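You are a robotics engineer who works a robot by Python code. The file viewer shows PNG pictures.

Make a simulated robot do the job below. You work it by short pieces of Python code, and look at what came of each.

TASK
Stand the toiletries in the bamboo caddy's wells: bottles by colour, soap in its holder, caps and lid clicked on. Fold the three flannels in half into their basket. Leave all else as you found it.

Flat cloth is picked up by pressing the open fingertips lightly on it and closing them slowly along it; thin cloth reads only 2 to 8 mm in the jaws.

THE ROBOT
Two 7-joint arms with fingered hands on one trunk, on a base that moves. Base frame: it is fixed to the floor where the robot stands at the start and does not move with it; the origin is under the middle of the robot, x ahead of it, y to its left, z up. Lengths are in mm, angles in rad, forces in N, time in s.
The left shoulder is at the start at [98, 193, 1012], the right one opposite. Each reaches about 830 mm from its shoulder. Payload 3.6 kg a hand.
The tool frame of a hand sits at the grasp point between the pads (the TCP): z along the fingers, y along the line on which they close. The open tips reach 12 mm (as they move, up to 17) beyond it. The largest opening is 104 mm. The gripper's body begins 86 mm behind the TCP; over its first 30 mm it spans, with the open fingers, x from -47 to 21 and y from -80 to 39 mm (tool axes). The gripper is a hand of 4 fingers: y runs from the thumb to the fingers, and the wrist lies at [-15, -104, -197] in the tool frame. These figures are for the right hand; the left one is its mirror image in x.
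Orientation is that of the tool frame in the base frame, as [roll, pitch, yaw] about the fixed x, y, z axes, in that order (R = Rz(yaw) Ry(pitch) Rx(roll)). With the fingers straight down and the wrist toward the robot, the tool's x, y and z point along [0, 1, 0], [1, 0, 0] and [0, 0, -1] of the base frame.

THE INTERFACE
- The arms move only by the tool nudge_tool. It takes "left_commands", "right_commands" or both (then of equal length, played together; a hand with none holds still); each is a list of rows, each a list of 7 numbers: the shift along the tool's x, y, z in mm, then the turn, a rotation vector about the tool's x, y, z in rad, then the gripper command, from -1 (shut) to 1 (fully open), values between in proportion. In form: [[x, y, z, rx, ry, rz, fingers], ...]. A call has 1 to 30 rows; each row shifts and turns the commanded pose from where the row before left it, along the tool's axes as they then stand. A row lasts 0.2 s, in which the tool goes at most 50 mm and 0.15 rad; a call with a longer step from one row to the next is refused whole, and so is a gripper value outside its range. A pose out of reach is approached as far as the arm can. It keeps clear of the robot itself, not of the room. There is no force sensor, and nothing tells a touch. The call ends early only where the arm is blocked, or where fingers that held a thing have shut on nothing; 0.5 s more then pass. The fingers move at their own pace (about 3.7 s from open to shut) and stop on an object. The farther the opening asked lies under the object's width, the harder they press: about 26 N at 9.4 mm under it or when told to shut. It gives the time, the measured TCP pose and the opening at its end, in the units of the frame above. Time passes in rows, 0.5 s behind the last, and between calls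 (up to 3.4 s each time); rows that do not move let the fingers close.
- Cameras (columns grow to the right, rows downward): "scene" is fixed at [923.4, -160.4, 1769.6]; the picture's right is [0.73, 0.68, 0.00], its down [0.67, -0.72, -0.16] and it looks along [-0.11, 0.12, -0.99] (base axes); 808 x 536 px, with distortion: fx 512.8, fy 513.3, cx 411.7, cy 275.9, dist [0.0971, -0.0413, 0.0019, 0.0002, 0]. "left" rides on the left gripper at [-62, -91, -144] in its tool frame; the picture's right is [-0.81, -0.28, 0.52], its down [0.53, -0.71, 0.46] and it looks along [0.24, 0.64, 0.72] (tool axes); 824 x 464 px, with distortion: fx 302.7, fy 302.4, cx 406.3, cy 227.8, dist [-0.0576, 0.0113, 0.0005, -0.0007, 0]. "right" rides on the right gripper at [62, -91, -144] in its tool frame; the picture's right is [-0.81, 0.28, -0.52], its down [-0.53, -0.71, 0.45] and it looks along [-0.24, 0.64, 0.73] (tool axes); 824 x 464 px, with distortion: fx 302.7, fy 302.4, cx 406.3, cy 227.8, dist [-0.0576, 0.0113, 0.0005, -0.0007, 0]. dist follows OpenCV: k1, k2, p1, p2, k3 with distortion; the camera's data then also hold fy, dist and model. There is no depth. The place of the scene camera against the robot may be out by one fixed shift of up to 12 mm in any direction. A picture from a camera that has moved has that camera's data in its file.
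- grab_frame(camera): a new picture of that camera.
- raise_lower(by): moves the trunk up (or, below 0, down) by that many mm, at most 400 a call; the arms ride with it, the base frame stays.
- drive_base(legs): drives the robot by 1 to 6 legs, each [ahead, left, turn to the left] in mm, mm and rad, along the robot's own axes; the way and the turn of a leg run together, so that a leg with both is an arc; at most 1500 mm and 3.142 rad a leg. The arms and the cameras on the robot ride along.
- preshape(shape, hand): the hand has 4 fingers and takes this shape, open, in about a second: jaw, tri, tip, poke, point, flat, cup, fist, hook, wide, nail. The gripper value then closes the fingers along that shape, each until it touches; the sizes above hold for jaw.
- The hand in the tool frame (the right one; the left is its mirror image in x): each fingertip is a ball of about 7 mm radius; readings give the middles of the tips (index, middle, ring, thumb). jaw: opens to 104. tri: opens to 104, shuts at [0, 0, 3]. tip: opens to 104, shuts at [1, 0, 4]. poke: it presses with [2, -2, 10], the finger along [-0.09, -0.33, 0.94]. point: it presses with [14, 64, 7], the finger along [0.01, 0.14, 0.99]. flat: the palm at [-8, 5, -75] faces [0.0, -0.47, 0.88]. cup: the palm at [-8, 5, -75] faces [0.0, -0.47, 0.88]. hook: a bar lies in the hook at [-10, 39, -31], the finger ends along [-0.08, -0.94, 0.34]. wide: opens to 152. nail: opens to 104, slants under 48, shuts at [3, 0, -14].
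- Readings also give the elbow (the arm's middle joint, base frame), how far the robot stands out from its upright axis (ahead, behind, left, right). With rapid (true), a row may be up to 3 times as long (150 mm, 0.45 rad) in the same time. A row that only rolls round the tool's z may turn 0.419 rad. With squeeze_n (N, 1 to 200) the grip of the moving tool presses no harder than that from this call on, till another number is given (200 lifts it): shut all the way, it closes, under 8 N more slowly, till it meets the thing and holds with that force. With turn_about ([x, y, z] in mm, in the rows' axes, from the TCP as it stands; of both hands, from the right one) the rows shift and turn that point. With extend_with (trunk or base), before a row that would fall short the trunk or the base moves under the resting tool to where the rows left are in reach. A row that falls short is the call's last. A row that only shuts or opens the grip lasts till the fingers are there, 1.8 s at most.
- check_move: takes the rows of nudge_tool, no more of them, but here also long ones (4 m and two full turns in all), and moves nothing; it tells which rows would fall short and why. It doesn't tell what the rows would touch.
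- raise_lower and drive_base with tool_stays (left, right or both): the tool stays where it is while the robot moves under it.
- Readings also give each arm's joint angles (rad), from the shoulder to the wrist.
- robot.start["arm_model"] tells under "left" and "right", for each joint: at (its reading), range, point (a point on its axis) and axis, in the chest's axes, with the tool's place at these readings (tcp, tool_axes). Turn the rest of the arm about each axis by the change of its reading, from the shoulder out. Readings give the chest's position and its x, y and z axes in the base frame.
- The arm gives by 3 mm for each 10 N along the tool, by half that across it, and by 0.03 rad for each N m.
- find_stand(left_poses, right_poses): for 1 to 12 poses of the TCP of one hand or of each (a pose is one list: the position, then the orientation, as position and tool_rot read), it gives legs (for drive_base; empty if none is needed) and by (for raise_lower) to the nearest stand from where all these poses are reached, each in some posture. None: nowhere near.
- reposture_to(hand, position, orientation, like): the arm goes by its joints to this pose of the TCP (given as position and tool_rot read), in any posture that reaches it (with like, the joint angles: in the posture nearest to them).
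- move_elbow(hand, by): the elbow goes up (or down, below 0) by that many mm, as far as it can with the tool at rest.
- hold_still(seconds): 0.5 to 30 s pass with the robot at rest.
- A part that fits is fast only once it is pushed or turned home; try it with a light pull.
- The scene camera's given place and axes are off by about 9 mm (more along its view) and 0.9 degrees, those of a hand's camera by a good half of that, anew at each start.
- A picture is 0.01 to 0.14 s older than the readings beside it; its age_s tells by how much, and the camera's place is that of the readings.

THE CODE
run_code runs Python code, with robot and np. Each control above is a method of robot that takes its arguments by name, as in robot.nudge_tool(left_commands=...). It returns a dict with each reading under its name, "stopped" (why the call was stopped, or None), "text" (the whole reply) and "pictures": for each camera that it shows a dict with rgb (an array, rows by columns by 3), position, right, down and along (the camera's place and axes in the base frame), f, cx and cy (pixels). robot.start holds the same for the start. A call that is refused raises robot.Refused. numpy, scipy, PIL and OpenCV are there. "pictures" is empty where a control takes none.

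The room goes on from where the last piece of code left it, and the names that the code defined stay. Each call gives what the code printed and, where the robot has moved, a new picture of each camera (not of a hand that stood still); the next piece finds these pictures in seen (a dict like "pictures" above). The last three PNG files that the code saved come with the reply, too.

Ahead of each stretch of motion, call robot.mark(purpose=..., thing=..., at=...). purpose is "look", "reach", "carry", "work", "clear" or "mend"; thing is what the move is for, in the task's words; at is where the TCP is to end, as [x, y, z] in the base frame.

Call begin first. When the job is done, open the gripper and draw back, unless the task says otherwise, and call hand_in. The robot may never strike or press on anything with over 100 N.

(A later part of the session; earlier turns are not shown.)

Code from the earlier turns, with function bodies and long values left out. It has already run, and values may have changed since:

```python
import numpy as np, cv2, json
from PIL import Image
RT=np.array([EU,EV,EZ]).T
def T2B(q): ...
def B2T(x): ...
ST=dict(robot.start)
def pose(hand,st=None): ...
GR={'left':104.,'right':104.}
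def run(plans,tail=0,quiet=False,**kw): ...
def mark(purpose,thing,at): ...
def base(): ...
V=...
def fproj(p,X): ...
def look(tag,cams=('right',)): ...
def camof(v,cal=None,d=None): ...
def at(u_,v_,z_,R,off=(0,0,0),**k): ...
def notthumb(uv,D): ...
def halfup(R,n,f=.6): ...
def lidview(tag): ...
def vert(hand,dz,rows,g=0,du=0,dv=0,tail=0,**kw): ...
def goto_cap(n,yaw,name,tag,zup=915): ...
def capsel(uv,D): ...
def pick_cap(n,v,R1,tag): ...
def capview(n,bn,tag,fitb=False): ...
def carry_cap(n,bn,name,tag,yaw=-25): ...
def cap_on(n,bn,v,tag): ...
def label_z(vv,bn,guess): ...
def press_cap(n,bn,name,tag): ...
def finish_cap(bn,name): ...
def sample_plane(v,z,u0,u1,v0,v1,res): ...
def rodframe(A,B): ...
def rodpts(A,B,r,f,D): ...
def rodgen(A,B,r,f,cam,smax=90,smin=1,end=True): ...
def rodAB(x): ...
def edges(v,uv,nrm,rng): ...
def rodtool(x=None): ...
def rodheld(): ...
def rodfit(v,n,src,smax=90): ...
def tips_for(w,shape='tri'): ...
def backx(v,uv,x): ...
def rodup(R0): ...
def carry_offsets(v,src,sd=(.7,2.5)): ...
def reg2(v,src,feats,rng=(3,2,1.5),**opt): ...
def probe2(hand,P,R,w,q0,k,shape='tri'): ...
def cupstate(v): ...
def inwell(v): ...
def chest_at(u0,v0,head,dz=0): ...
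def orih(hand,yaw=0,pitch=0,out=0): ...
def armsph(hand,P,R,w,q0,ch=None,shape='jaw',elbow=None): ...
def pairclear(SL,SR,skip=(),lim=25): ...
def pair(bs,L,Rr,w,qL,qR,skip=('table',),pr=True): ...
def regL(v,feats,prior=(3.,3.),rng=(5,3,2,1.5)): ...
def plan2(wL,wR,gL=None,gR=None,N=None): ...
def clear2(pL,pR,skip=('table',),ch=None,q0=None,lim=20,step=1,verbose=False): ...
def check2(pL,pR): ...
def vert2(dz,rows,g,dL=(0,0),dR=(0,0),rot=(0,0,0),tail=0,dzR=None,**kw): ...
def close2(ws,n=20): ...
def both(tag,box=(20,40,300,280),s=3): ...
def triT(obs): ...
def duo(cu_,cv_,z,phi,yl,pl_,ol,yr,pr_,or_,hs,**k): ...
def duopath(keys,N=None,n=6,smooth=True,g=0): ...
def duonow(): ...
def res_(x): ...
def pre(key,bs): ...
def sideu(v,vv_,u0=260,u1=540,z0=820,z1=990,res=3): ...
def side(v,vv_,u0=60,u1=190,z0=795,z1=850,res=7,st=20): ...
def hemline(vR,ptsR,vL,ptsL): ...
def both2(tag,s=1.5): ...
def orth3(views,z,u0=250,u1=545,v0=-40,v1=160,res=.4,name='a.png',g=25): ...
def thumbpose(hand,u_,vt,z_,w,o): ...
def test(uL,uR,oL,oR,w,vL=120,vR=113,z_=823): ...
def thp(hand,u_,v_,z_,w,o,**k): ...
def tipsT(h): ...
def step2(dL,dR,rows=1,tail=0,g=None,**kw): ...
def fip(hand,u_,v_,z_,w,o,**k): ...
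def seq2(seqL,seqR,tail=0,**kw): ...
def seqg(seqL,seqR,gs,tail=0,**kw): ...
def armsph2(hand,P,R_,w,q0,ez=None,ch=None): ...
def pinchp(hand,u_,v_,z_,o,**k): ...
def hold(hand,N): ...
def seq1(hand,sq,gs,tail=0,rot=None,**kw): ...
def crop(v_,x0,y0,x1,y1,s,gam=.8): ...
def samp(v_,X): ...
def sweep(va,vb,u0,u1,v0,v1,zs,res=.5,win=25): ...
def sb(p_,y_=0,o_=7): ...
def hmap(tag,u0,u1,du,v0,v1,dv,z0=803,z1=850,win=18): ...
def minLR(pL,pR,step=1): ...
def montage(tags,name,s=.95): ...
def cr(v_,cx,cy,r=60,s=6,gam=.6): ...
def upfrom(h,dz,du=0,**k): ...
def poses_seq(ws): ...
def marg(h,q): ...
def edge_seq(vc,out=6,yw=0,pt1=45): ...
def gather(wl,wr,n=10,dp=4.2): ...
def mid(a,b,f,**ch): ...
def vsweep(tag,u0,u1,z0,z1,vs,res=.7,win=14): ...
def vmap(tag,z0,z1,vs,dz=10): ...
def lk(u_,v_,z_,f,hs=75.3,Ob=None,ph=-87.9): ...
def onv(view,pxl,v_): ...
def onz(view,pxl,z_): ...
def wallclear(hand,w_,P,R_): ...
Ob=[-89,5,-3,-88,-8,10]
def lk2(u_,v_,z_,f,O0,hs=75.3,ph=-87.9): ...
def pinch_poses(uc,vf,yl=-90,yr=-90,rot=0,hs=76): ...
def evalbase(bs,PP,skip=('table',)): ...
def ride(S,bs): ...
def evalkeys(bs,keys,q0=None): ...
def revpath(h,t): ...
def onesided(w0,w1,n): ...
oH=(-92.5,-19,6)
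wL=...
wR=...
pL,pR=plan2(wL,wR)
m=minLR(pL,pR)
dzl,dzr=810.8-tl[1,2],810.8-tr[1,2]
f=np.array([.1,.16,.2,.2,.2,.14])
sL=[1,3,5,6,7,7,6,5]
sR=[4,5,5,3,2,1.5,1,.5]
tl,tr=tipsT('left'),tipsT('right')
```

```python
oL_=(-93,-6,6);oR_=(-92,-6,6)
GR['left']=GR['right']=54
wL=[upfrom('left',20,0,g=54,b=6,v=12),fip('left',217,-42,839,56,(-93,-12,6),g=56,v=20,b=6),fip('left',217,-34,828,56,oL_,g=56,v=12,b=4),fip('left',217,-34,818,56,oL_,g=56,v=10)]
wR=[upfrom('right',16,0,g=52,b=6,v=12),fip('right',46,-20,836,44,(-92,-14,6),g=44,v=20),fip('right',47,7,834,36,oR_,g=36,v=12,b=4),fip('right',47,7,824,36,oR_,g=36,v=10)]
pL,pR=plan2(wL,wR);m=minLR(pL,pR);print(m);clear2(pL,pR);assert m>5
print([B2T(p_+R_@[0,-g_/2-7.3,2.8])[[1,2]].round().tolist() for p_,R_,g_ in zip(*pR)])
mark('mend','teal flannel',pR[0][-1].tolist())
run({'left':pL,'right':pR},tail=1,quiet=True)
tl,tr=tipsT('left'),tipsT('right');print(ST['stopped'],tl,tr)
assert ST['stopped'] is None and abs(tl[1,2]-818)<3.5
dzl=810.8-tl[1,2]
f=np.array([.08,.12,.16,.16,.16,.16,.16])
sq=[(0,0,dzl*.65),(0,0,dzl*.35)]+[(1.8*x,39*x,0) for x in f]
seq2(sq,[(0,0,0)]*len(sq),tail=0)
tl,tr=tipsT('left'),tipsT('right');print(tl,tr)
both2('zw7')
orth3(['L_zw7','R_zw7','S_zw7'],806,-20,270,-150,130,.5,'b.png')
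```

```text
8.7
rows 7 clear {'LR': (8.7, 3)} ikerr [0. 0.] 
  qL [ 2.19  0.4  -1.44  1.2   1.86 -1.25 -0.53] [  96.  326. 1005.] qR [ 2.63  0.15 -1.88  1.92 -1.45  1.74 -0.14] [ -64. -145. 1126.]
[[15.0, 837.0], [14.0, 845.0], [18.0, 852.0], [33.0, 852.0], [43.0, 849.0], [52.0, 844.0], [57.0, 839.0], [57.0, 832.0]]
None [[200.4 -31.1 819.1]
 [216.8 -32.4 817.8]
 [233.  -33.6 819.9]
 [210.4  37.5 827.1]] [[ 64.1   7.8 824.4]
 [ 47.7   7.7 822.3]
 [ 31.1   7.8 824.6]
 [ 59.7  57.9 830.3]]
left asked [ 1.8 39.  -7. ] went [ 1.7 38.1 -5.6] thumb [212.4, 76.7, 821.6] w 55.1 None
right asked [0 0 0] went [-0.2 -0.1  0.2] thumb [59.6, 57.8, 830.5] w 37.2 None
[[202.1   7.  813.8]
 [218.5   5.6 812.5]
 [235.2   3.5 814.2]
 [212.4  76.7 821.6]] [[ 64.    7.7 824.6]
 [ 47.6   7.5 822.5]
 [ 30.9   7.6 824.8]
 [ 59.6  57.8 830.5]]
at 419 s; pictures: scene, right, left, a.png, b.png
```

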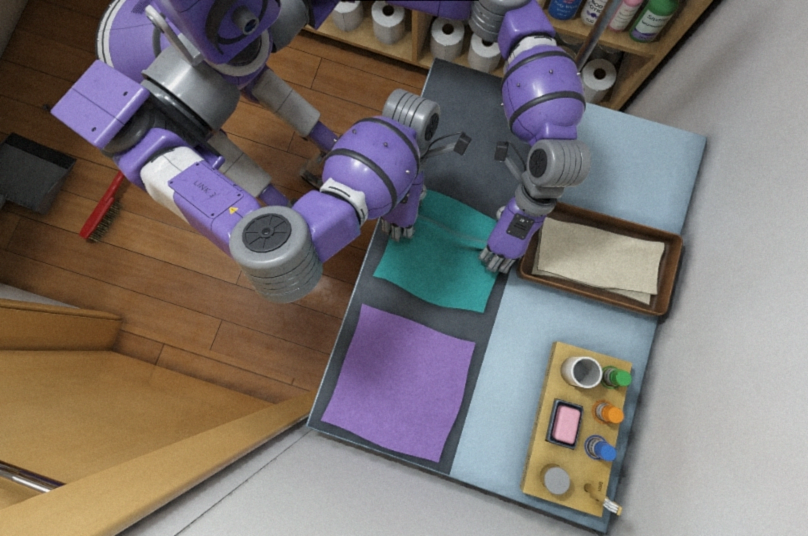

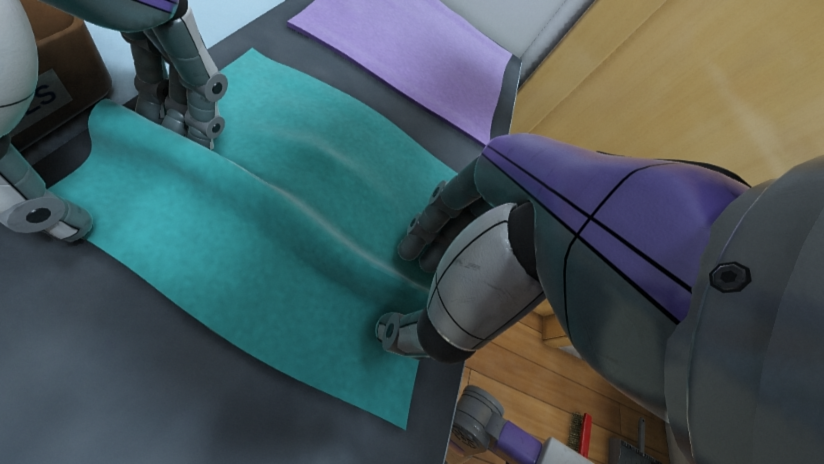

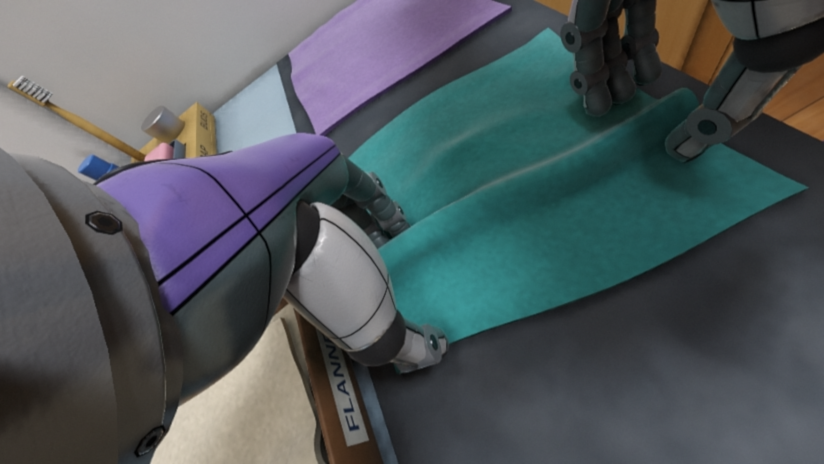

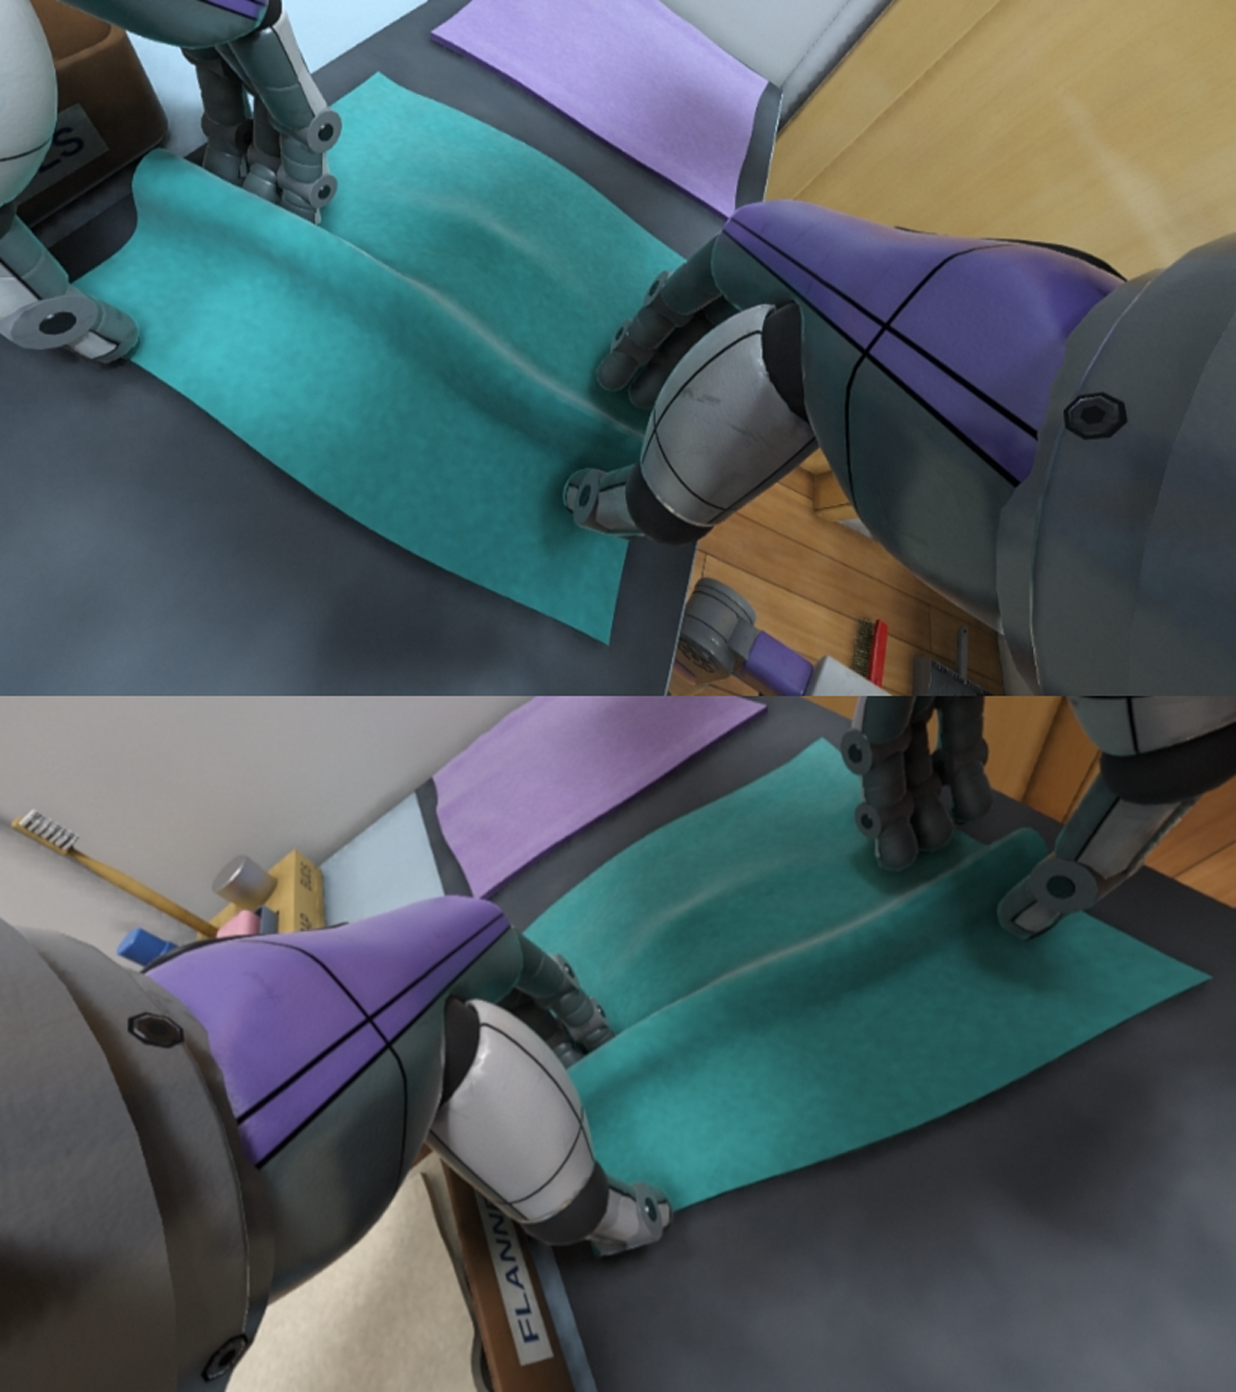

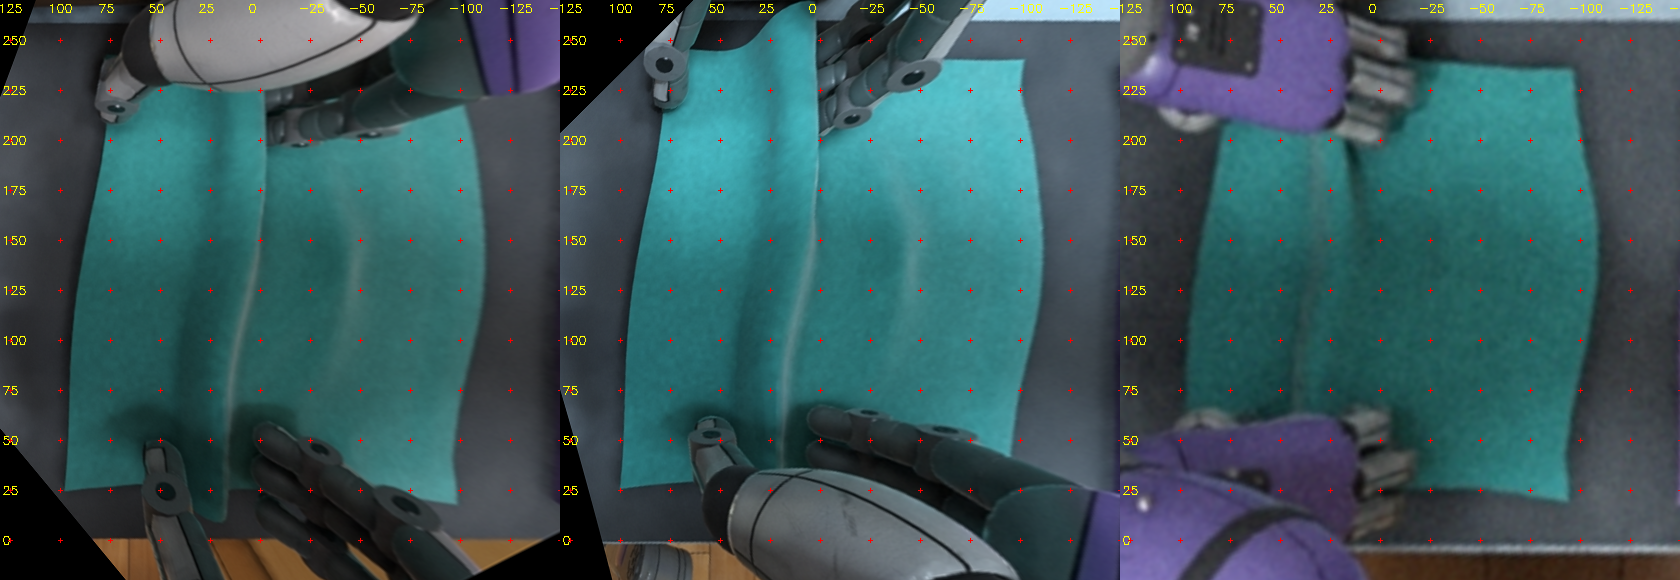

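```python
wL=[at(209,22,821.5,orih('left',-93,2,6),g=32,v=6)]
wR=[at(57.5,32,817.3,orih('right',-93,2,6),g=36,v=6)]
GR['left']=55;GR['right']=36
pL,pR=plan2(wL,wR,N=6);m=minLR(pL,pR);print(m);assert m>5
mark('reach','teal flannel',pR[0][-1].tolist())
run({'left':pL,'right':pR},tail=0,quiet=True)
print(ST['stopped'],tipsT('left'),tipsT('right'))
look('zw8',('left','right'))
close2([26,20,14,8,0],20)
print(tipsT('left'),tipsT('right'))
both2('zw9')
a1=crop('R_zw9',60,80,300,240,5,.6);a2=crop('L_zw9',540,70,780,230,5,.6)
Image.fromarray(np.concatenate([a1,a2],0)).save('c.png')
```

```text
9.5
None [[202.7   1.6 817.2]
 [219.7  -1.3 816.1]
 [235.6   0.8 817.7]
 [211.1  43.  817.7]] [[ 62.9   7.2 815. ]
 [ 46.5   7.3 813. ]
 [ 29.9   8.2 815.3]
 [ 60.1  57.8 813.7]]
t 422.9 stopped: None
left T [209.9  22.9 819.7] w 10.9 elbowT [ 92. 371. 985.] q [2.107, 0.534, -1.379, 1.326, 1.883, -1.15, -0.572]
   tips [[-4.9, 11.3, 3.2], [10.7, 8.5, 1.2], [27.7, 8.0, 0.7], [-0.9, -5.4, 0.1]]
right T [ 57.9  32.  817.4] w 9.9 elbowT [ -49. -111. 1117.] q [2.595, 0.031, -1.929, 1.855, -1.454, 1.824, -0.082]
   tips [[6.8, 10.7, 4.3], [-11.0, 10.1, 3.2], [-27.2, 7.7, 0.6], [1.7, -5.6, -0.6]]
   TEXT ["left joints allow a turn about the tool's z of: [0.873, -0.873]", "right joints allow a turn about the tool's z of: [3.491, -2.443]"]
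[[204.1  11.8 817.3]
 [219.9  13.9 817.6]
 [236.9  13.5 816.2]
 [209.2  28.4 819.6]] [[ 64.5  20.8 814.3]
 [ 46.7  22.4 813.4]
 [ 30.5  25.8 814.2]
 [ 59.9  37.5 818. ]]
at 423 s; pictures: scene, right, left, a.png, c.png
```

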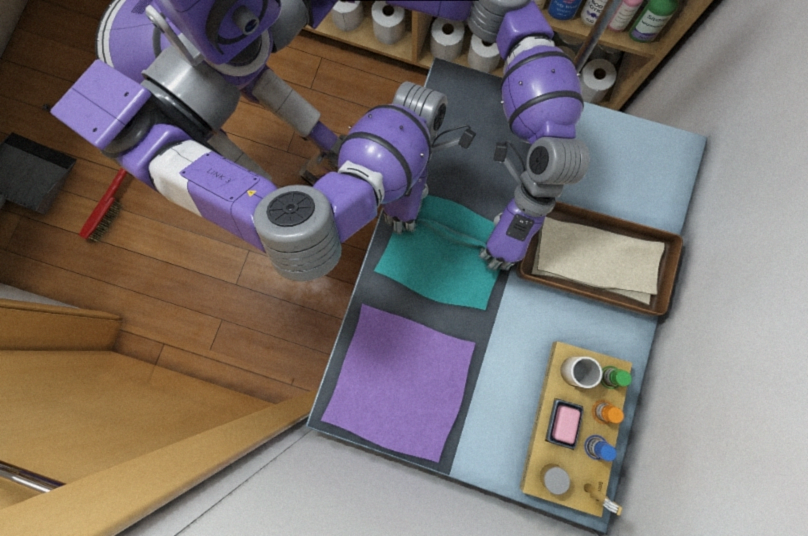

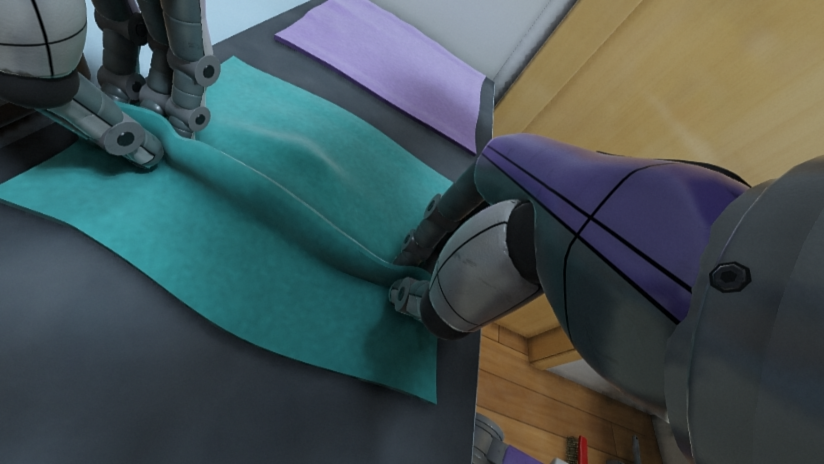

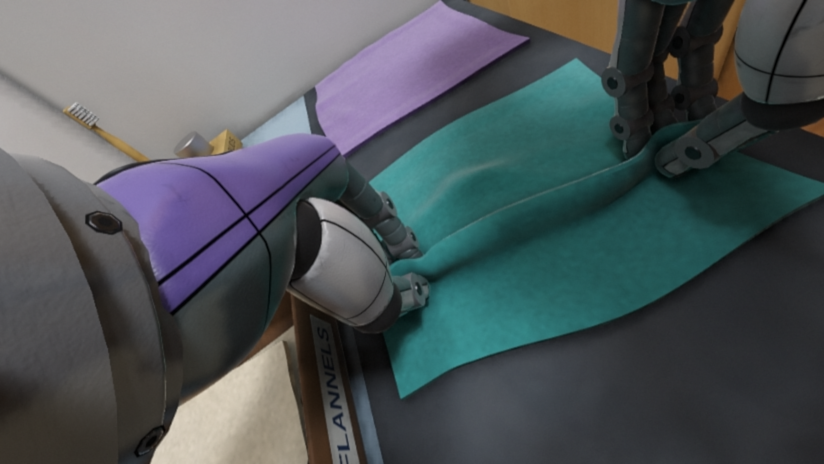

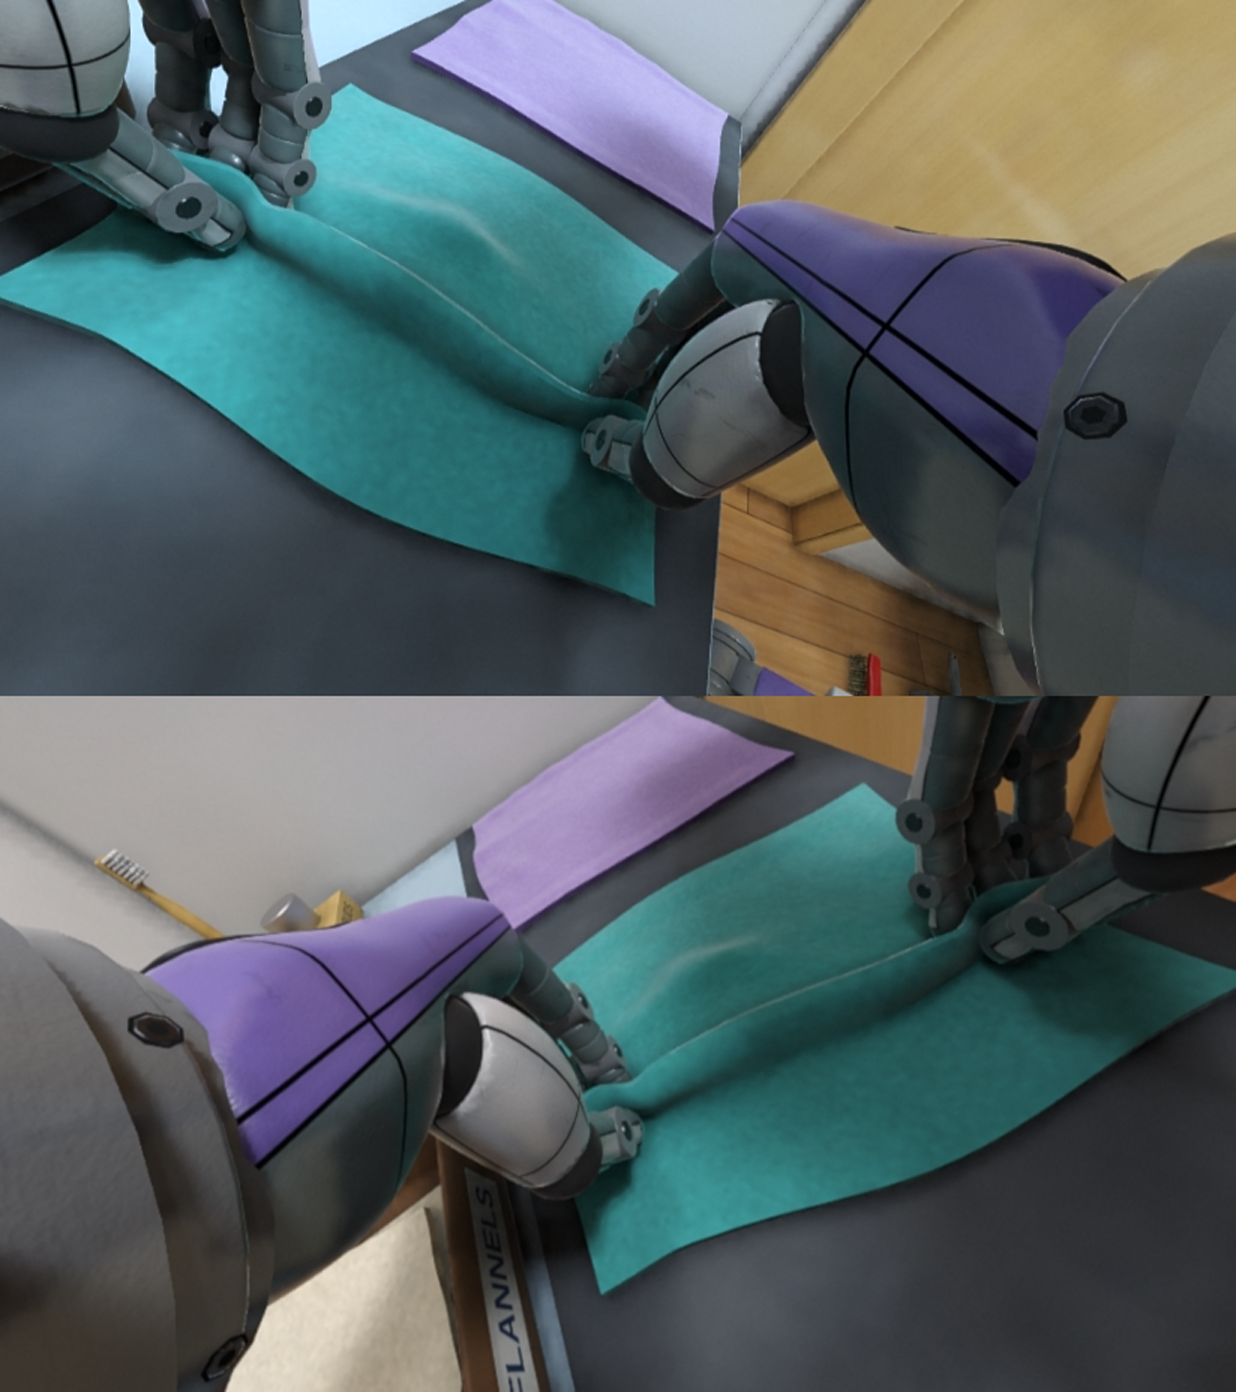

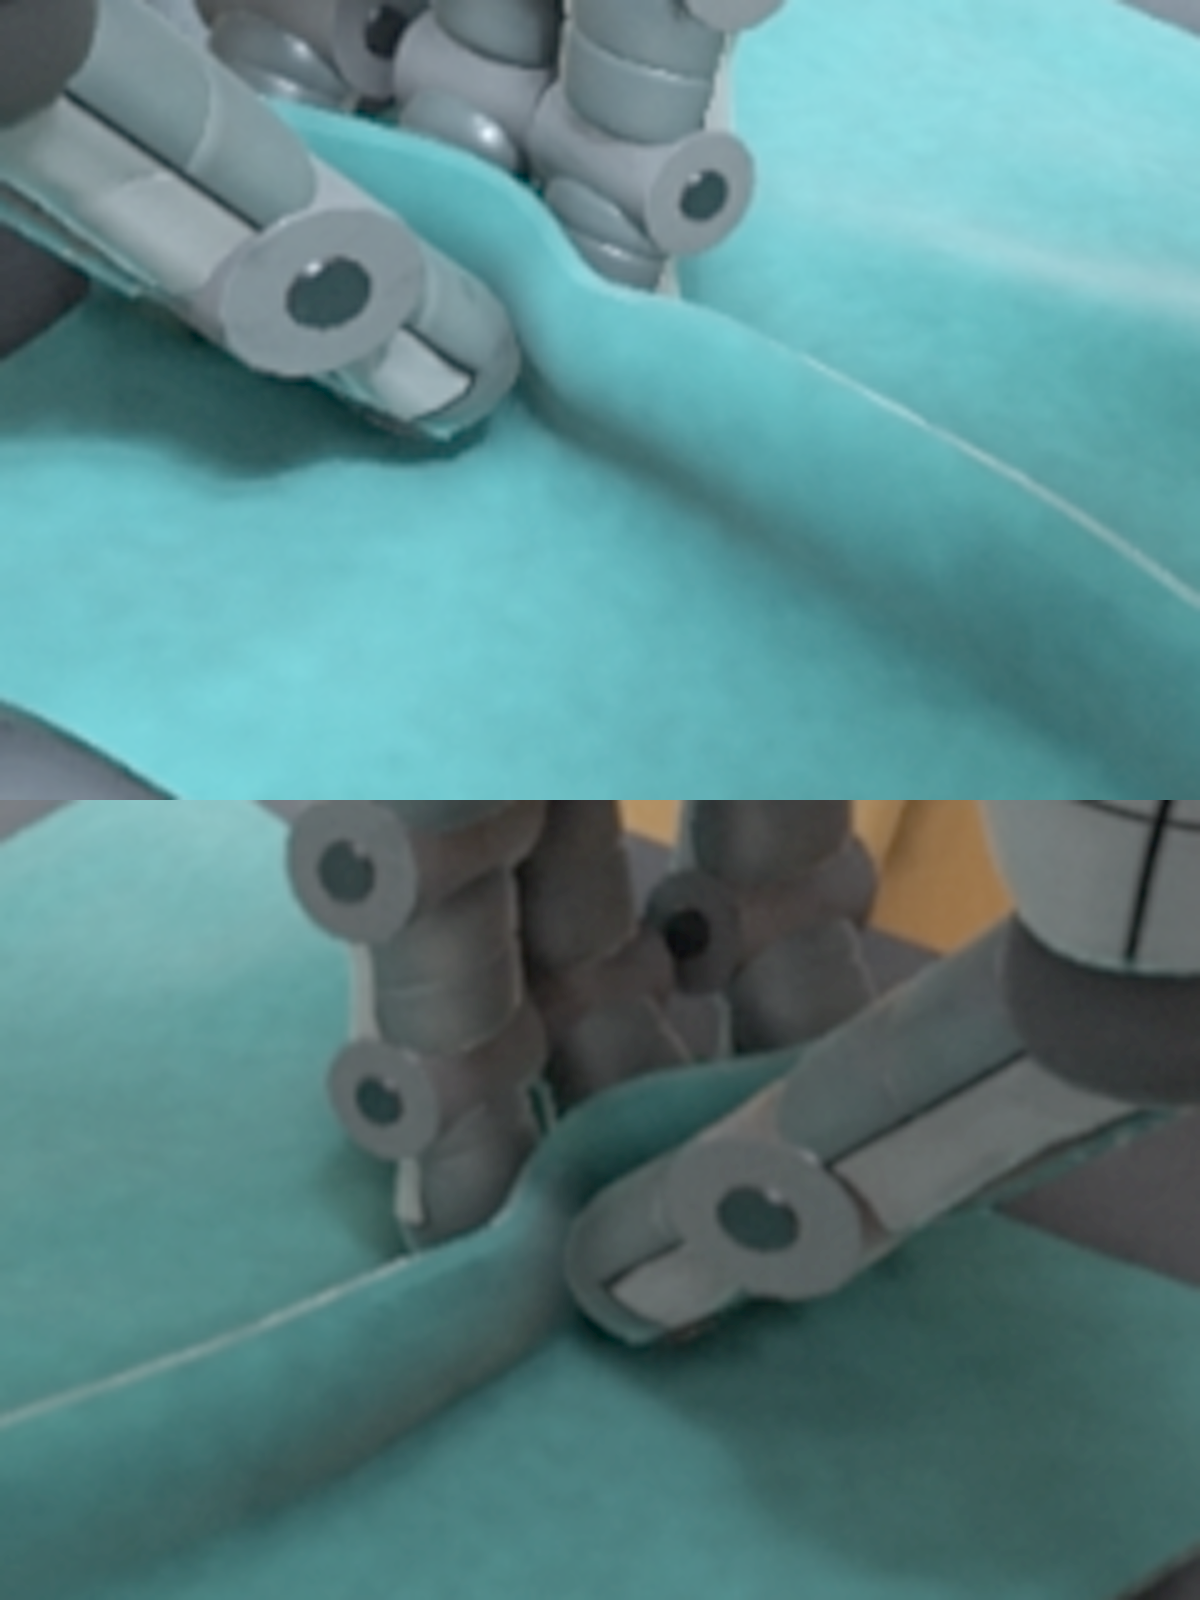

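```python
import inspect
print(base(), duonow())
```

```text
(array([-373.8,  177.8]), np.float64(-17.72)) (array([133.69,  23.88, 815.68]), np.float64(-93.4120817153042), np.float64(75.81082777822199))
at 423 s; pictures: none, as the robot has not moved
```

```python
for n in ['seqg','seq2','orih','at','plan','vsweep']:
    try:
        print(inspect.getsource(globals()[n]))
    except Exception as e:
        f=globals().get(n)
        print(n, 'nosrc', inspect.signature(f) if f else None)
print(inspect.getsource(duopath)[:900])
print(Ob, ST['left_joint angles'], ST['right_joint angles'])
look('zv0',('left','right','scene'))
Image.fromarray(cv2.resize(V['S_zv0'][1]['rgb'],None,fx=1.6,fy=1.6,interpolation=cv2.INTER_CUBIC)).save('s.png')
both2('zv0')
```

```text
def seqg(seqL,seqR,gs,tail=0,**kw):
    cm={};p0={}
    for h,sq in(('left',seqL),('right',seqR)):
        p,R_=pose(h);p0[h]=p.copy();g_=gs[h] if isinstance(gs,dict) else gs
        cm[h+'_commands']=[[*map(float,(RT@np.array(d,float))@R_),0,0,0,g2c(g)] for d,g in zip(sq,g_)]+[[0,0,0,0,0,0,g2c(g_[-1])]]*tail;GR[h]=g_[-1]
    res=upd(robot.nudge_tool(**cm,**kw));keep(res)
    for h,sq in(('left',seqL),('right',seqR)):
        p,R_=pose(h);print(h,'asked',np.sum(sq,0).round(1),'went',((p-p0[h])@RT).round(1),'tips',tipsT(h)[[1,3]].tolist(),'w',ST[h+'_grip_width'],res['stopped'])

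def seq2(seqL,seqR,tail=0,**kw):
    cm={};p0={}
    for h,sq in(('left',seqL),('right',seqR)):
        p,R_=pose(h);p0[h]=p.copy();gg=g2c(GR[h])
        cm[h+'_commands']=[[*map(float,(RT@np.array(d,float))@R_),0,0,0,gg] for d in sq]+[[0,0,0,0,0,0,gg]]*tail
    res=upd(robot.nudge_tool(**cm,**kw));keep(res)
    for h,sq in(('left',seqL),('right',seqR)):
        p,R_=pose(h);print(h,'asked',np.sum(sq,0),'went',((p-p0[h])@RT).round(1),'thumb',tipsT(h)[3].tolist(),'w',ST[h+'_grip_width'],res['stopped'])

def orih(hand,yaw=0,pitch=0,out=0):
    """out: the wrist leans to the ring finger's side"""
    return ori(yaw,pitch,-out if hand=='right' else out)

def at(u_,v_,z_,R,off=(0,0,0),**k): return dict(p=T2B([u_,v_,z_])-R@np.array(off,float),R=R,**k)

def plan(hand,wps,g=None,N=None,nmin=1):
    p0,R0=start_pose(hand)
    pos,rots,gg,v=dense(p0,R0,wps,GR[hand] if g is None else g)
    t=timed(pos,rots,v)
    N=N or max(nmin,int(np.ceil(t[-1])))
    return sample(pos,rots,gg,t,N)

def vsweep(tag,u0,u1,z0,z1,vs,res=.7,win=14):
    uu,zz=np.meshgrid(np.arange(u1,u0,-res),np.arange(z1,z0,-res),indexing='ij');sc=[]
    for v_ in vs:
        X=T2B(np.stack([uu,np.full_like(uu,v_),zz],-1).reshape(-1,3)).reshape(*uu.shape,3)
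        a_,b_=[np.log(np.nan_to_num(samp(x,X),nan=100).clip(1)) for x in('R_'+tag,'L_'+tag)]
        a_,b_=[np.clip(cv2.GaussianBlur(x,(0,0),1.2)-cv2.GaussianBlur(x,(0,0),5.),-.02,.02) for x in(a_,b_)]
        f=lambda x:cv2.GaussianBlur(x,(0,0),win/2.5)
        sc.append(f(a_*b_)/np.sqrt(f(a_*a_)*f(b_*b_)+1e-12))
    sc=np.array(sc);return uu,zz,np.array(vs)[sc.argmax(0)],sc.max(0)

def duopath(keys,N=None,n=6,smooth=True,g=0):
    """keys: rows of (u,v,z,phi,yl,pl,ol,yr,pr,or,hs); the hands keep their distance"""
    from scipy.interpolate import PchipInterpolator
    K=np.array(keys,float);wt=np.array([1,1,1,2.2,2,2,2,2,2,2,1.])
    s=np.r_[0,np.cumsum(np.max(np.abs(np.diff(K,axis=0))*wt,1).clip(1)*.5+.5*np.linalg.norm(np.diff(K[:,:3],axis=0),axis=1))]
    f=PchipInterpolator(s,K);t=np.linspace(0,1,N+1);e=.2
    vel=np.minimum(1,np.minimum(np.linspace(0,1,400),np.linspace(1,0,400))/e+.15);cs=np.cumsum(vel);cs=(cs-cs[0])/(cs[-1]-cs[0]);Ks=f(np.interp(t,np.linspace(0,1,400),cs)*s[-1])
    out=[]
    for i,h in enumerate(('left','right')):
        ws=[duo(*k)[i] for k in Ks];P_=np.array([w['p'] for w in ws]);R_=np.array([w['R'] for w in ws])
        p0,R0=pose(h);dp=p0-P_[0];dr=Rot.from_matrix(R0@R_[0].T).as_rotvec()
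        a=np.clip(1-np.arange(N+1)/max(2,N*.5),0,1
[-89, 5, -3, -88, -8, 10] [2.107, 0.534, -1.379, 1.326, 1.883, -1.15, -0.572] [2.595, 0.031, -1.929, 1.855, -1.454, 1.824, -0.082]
at 423 s; pictures: s.png, a.png
```

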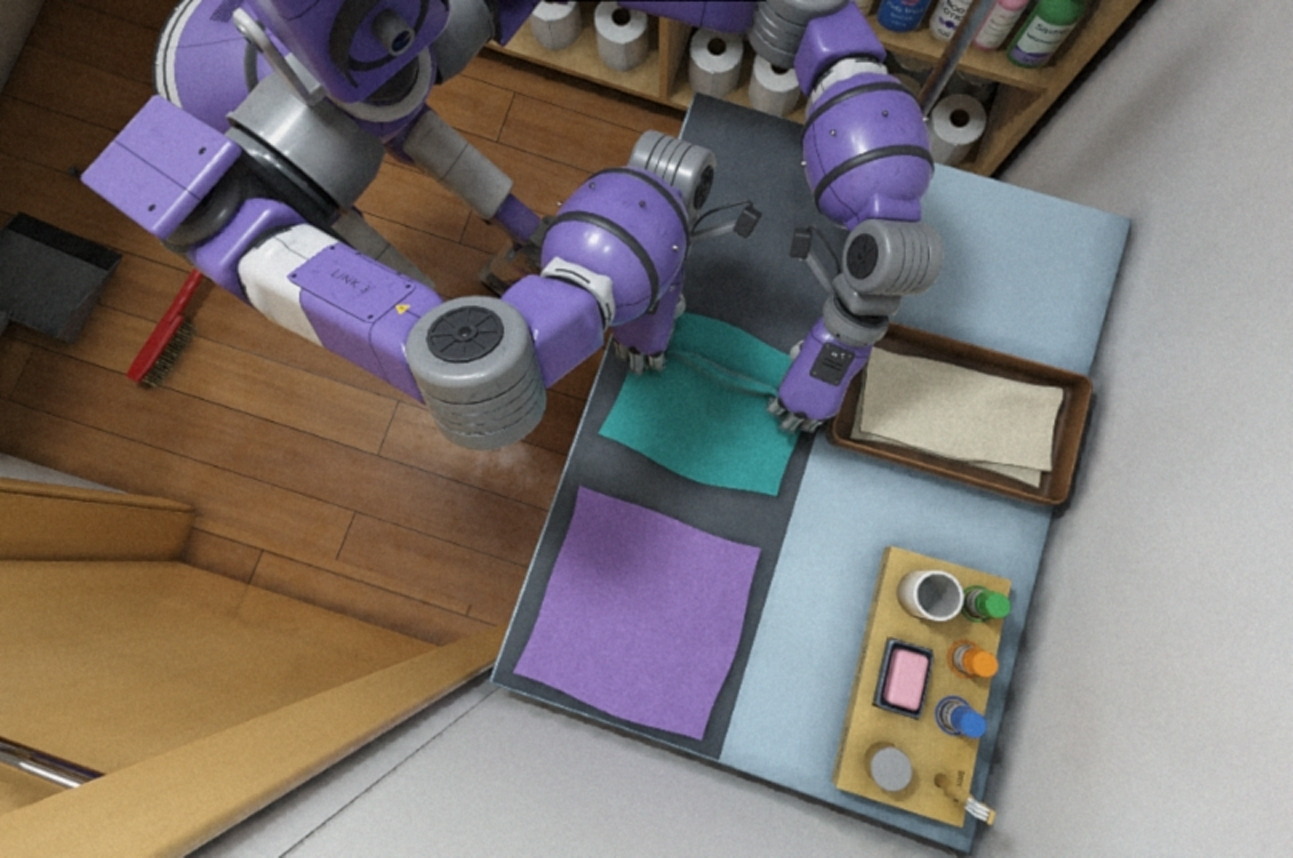

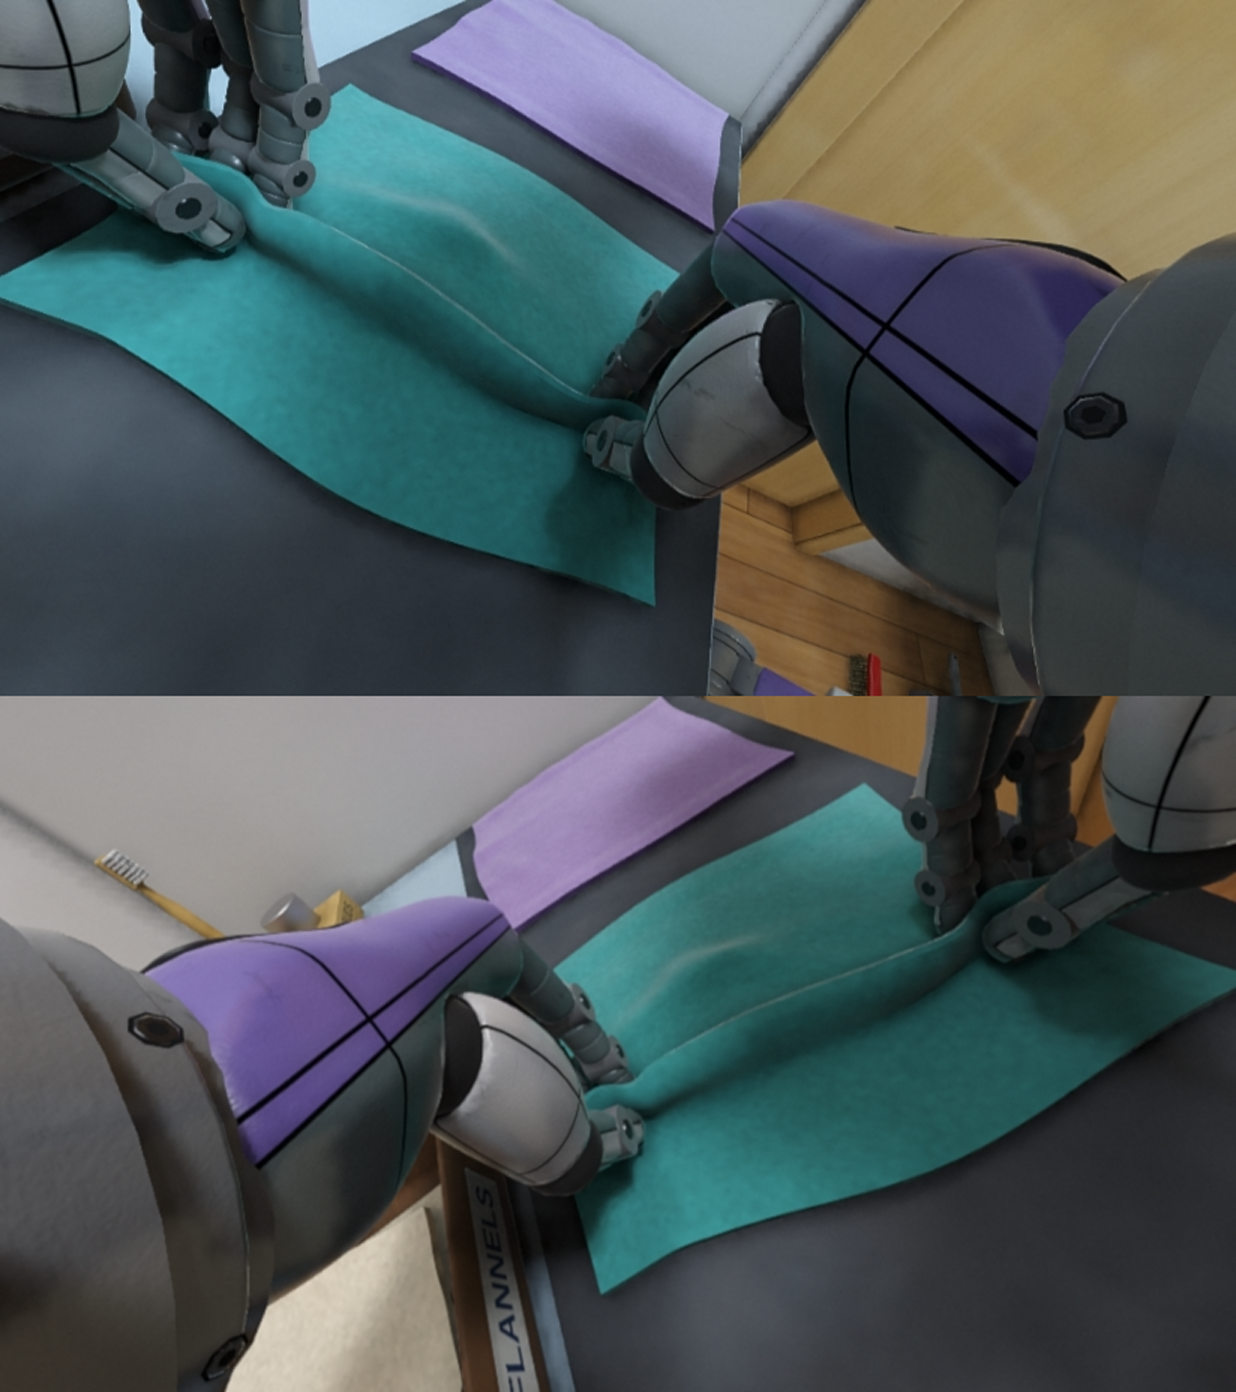

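```python
pL,pR=plan2([upfrom('left',160)],[upfrom('right',160)],N=8)
clear2(pL,pR);print(minLR(pL,pR))
mark('carry','teal flannel',pose('right')[0]+[0,0,158])
sq=[(0,0,z_) for z_ in (4,6,8,8,10,14,18,20,20,20,16,10,4)]
seqg(sq,sq,[0]*len(sq),squeeze_n=20)
print(duonow());both2('zv1')
```

```text
rows 8 clear {'LR': (10.7, 0)} ikerr [0. 0.] 
  qL [ 2.38  0.45 -1.3   1.16  2.   -1.41 -0.5 ] [  91.  347. 1066.] qR [ 2.89  0.09 -1.76  1.72 -1.23  2.01 -0.33] [ -98. -112. 1203.]
10.7
left asked [  0   0 158] went [ -0.5   0.3 158.2] tips [[218.5, 15.7, 973.7], [207.8, 29.4, 976.5]] w 3.6 None
right asked [  0   0 158] went [ -0.2  -0.8 157.6] tips [[46.9, 22.6, 970.1], [58.8, 36.2, 973.6]] w 2.7 None
(array([133.32,  23.67, 973.58]), np.float64(-93.00030988940938), np.float64(75.65028187993974))
at 427 s; pictures: scene, right, left, a.png
```

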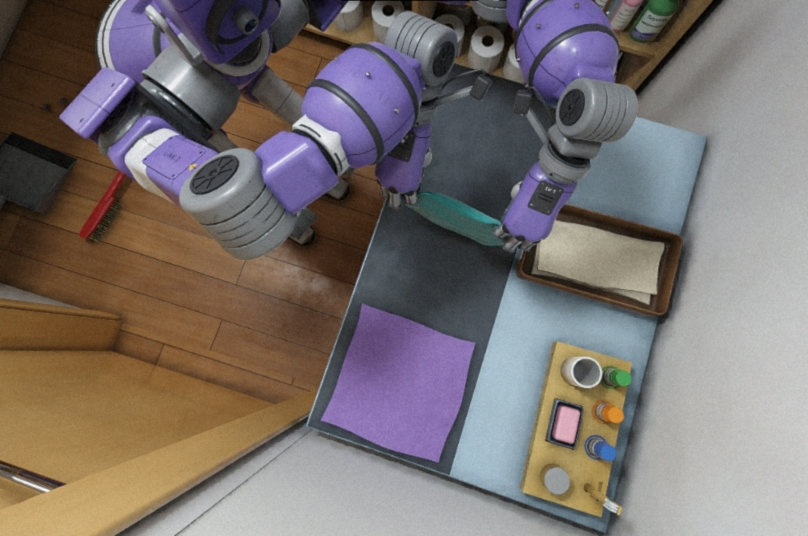

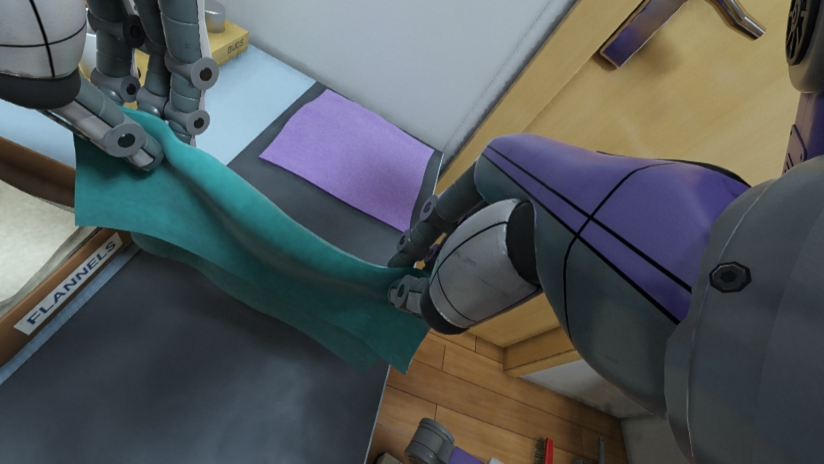

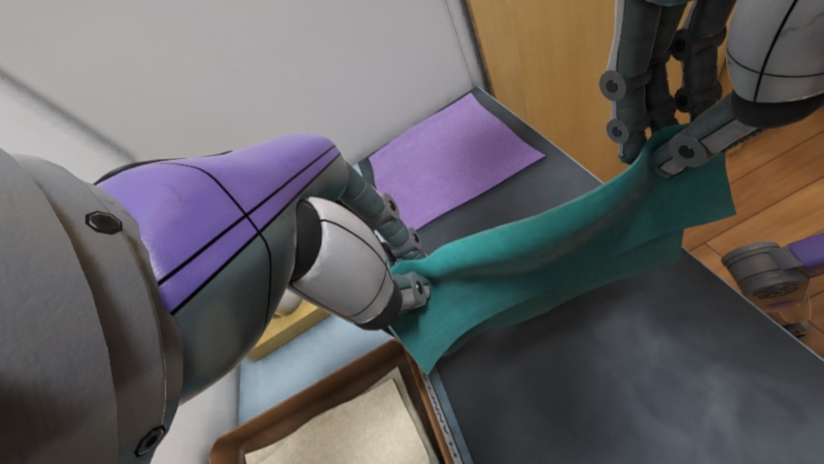

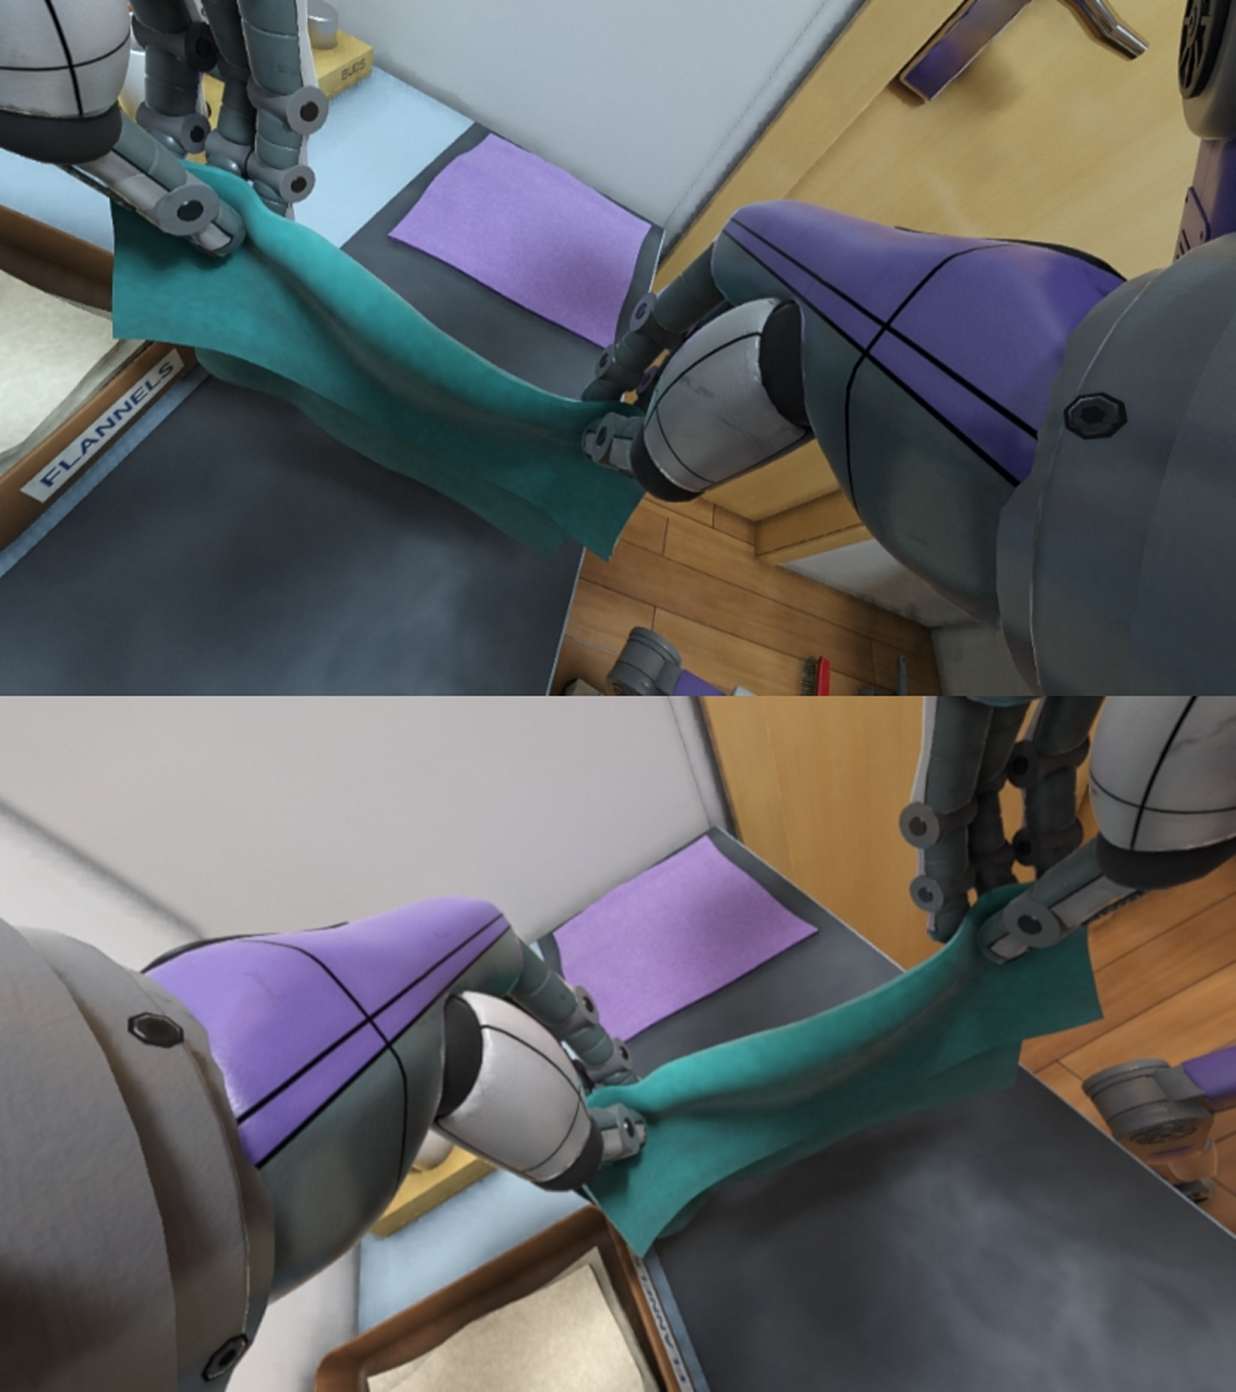

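```python
def zoom2(tag,rb,lb,s=4,name='a.png',gam=.7):
    ims=[]
    for v_,bx in (('R_'+tag,rb),('L_'+tag,lb)):
        im=V[v_][1]['rgb'][bx[1]:bx[3],bx[0]:bx[2]].astype(float)/255
        im=(im**gam*255).astype(np.uint8);im=cv2.resize(im,None,fx=s,fy=s,interpolation=cv2.INTER_CUBIC)
        for x in range((bx[0]//20+1)*20,bx[2],20):
            X=int((x-bx[0]+.5)*s);cv2.line(im,(X,0),(X,8),(255,255,0),1);cv2.putText(im,str(x),(X-12,20),0,.38,(255,255,0),1)
        for y in range((bx[1]//20+1)*20,bx[3],20):
            Y=int((y-bx[1]+.5)*s);cv2.line(im,(0,Y),(8,Y),(255,255,0),1);cv2.putText(im,str(y),(10,Y+4),0,.38,(255,255,0),1)
        ims.append(im)
    w=max(i.shape[1] for i in ims);ims=[np.pad(i,((0,0),(0,w-i.shape[1]),(0,0))) for i in ims]
    Image.fromarray(np.concatenate(ims,0)).save(name)
zoom2('zv1',(50,180,450,390),(370,180,770,390),3.4)
print(triT([('R_zv1',(75,225)),('L_zv1',(429,374))]))
print(triT([('R_zv1',(406,373)),('L_zv1',(735,214))]))
print(triT([('R_zv1',(367,372)),('L_zv1',(678,259))]))
```

```text
(array([230.7,  60.2, 932.5]), [array([ 1.9, -1.7]), array([0.7, 1.9])])
(array([ 24. ,  60.1, 917.8]), [array([ 0.5, -1.1]), array([0.9, 1. ])])
(array([ 29.6,  47.7, 844. ]), [array([ 0.5, -1.1]), array([0.9, 1.1])])
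at 427 s; pictures: a.png
```

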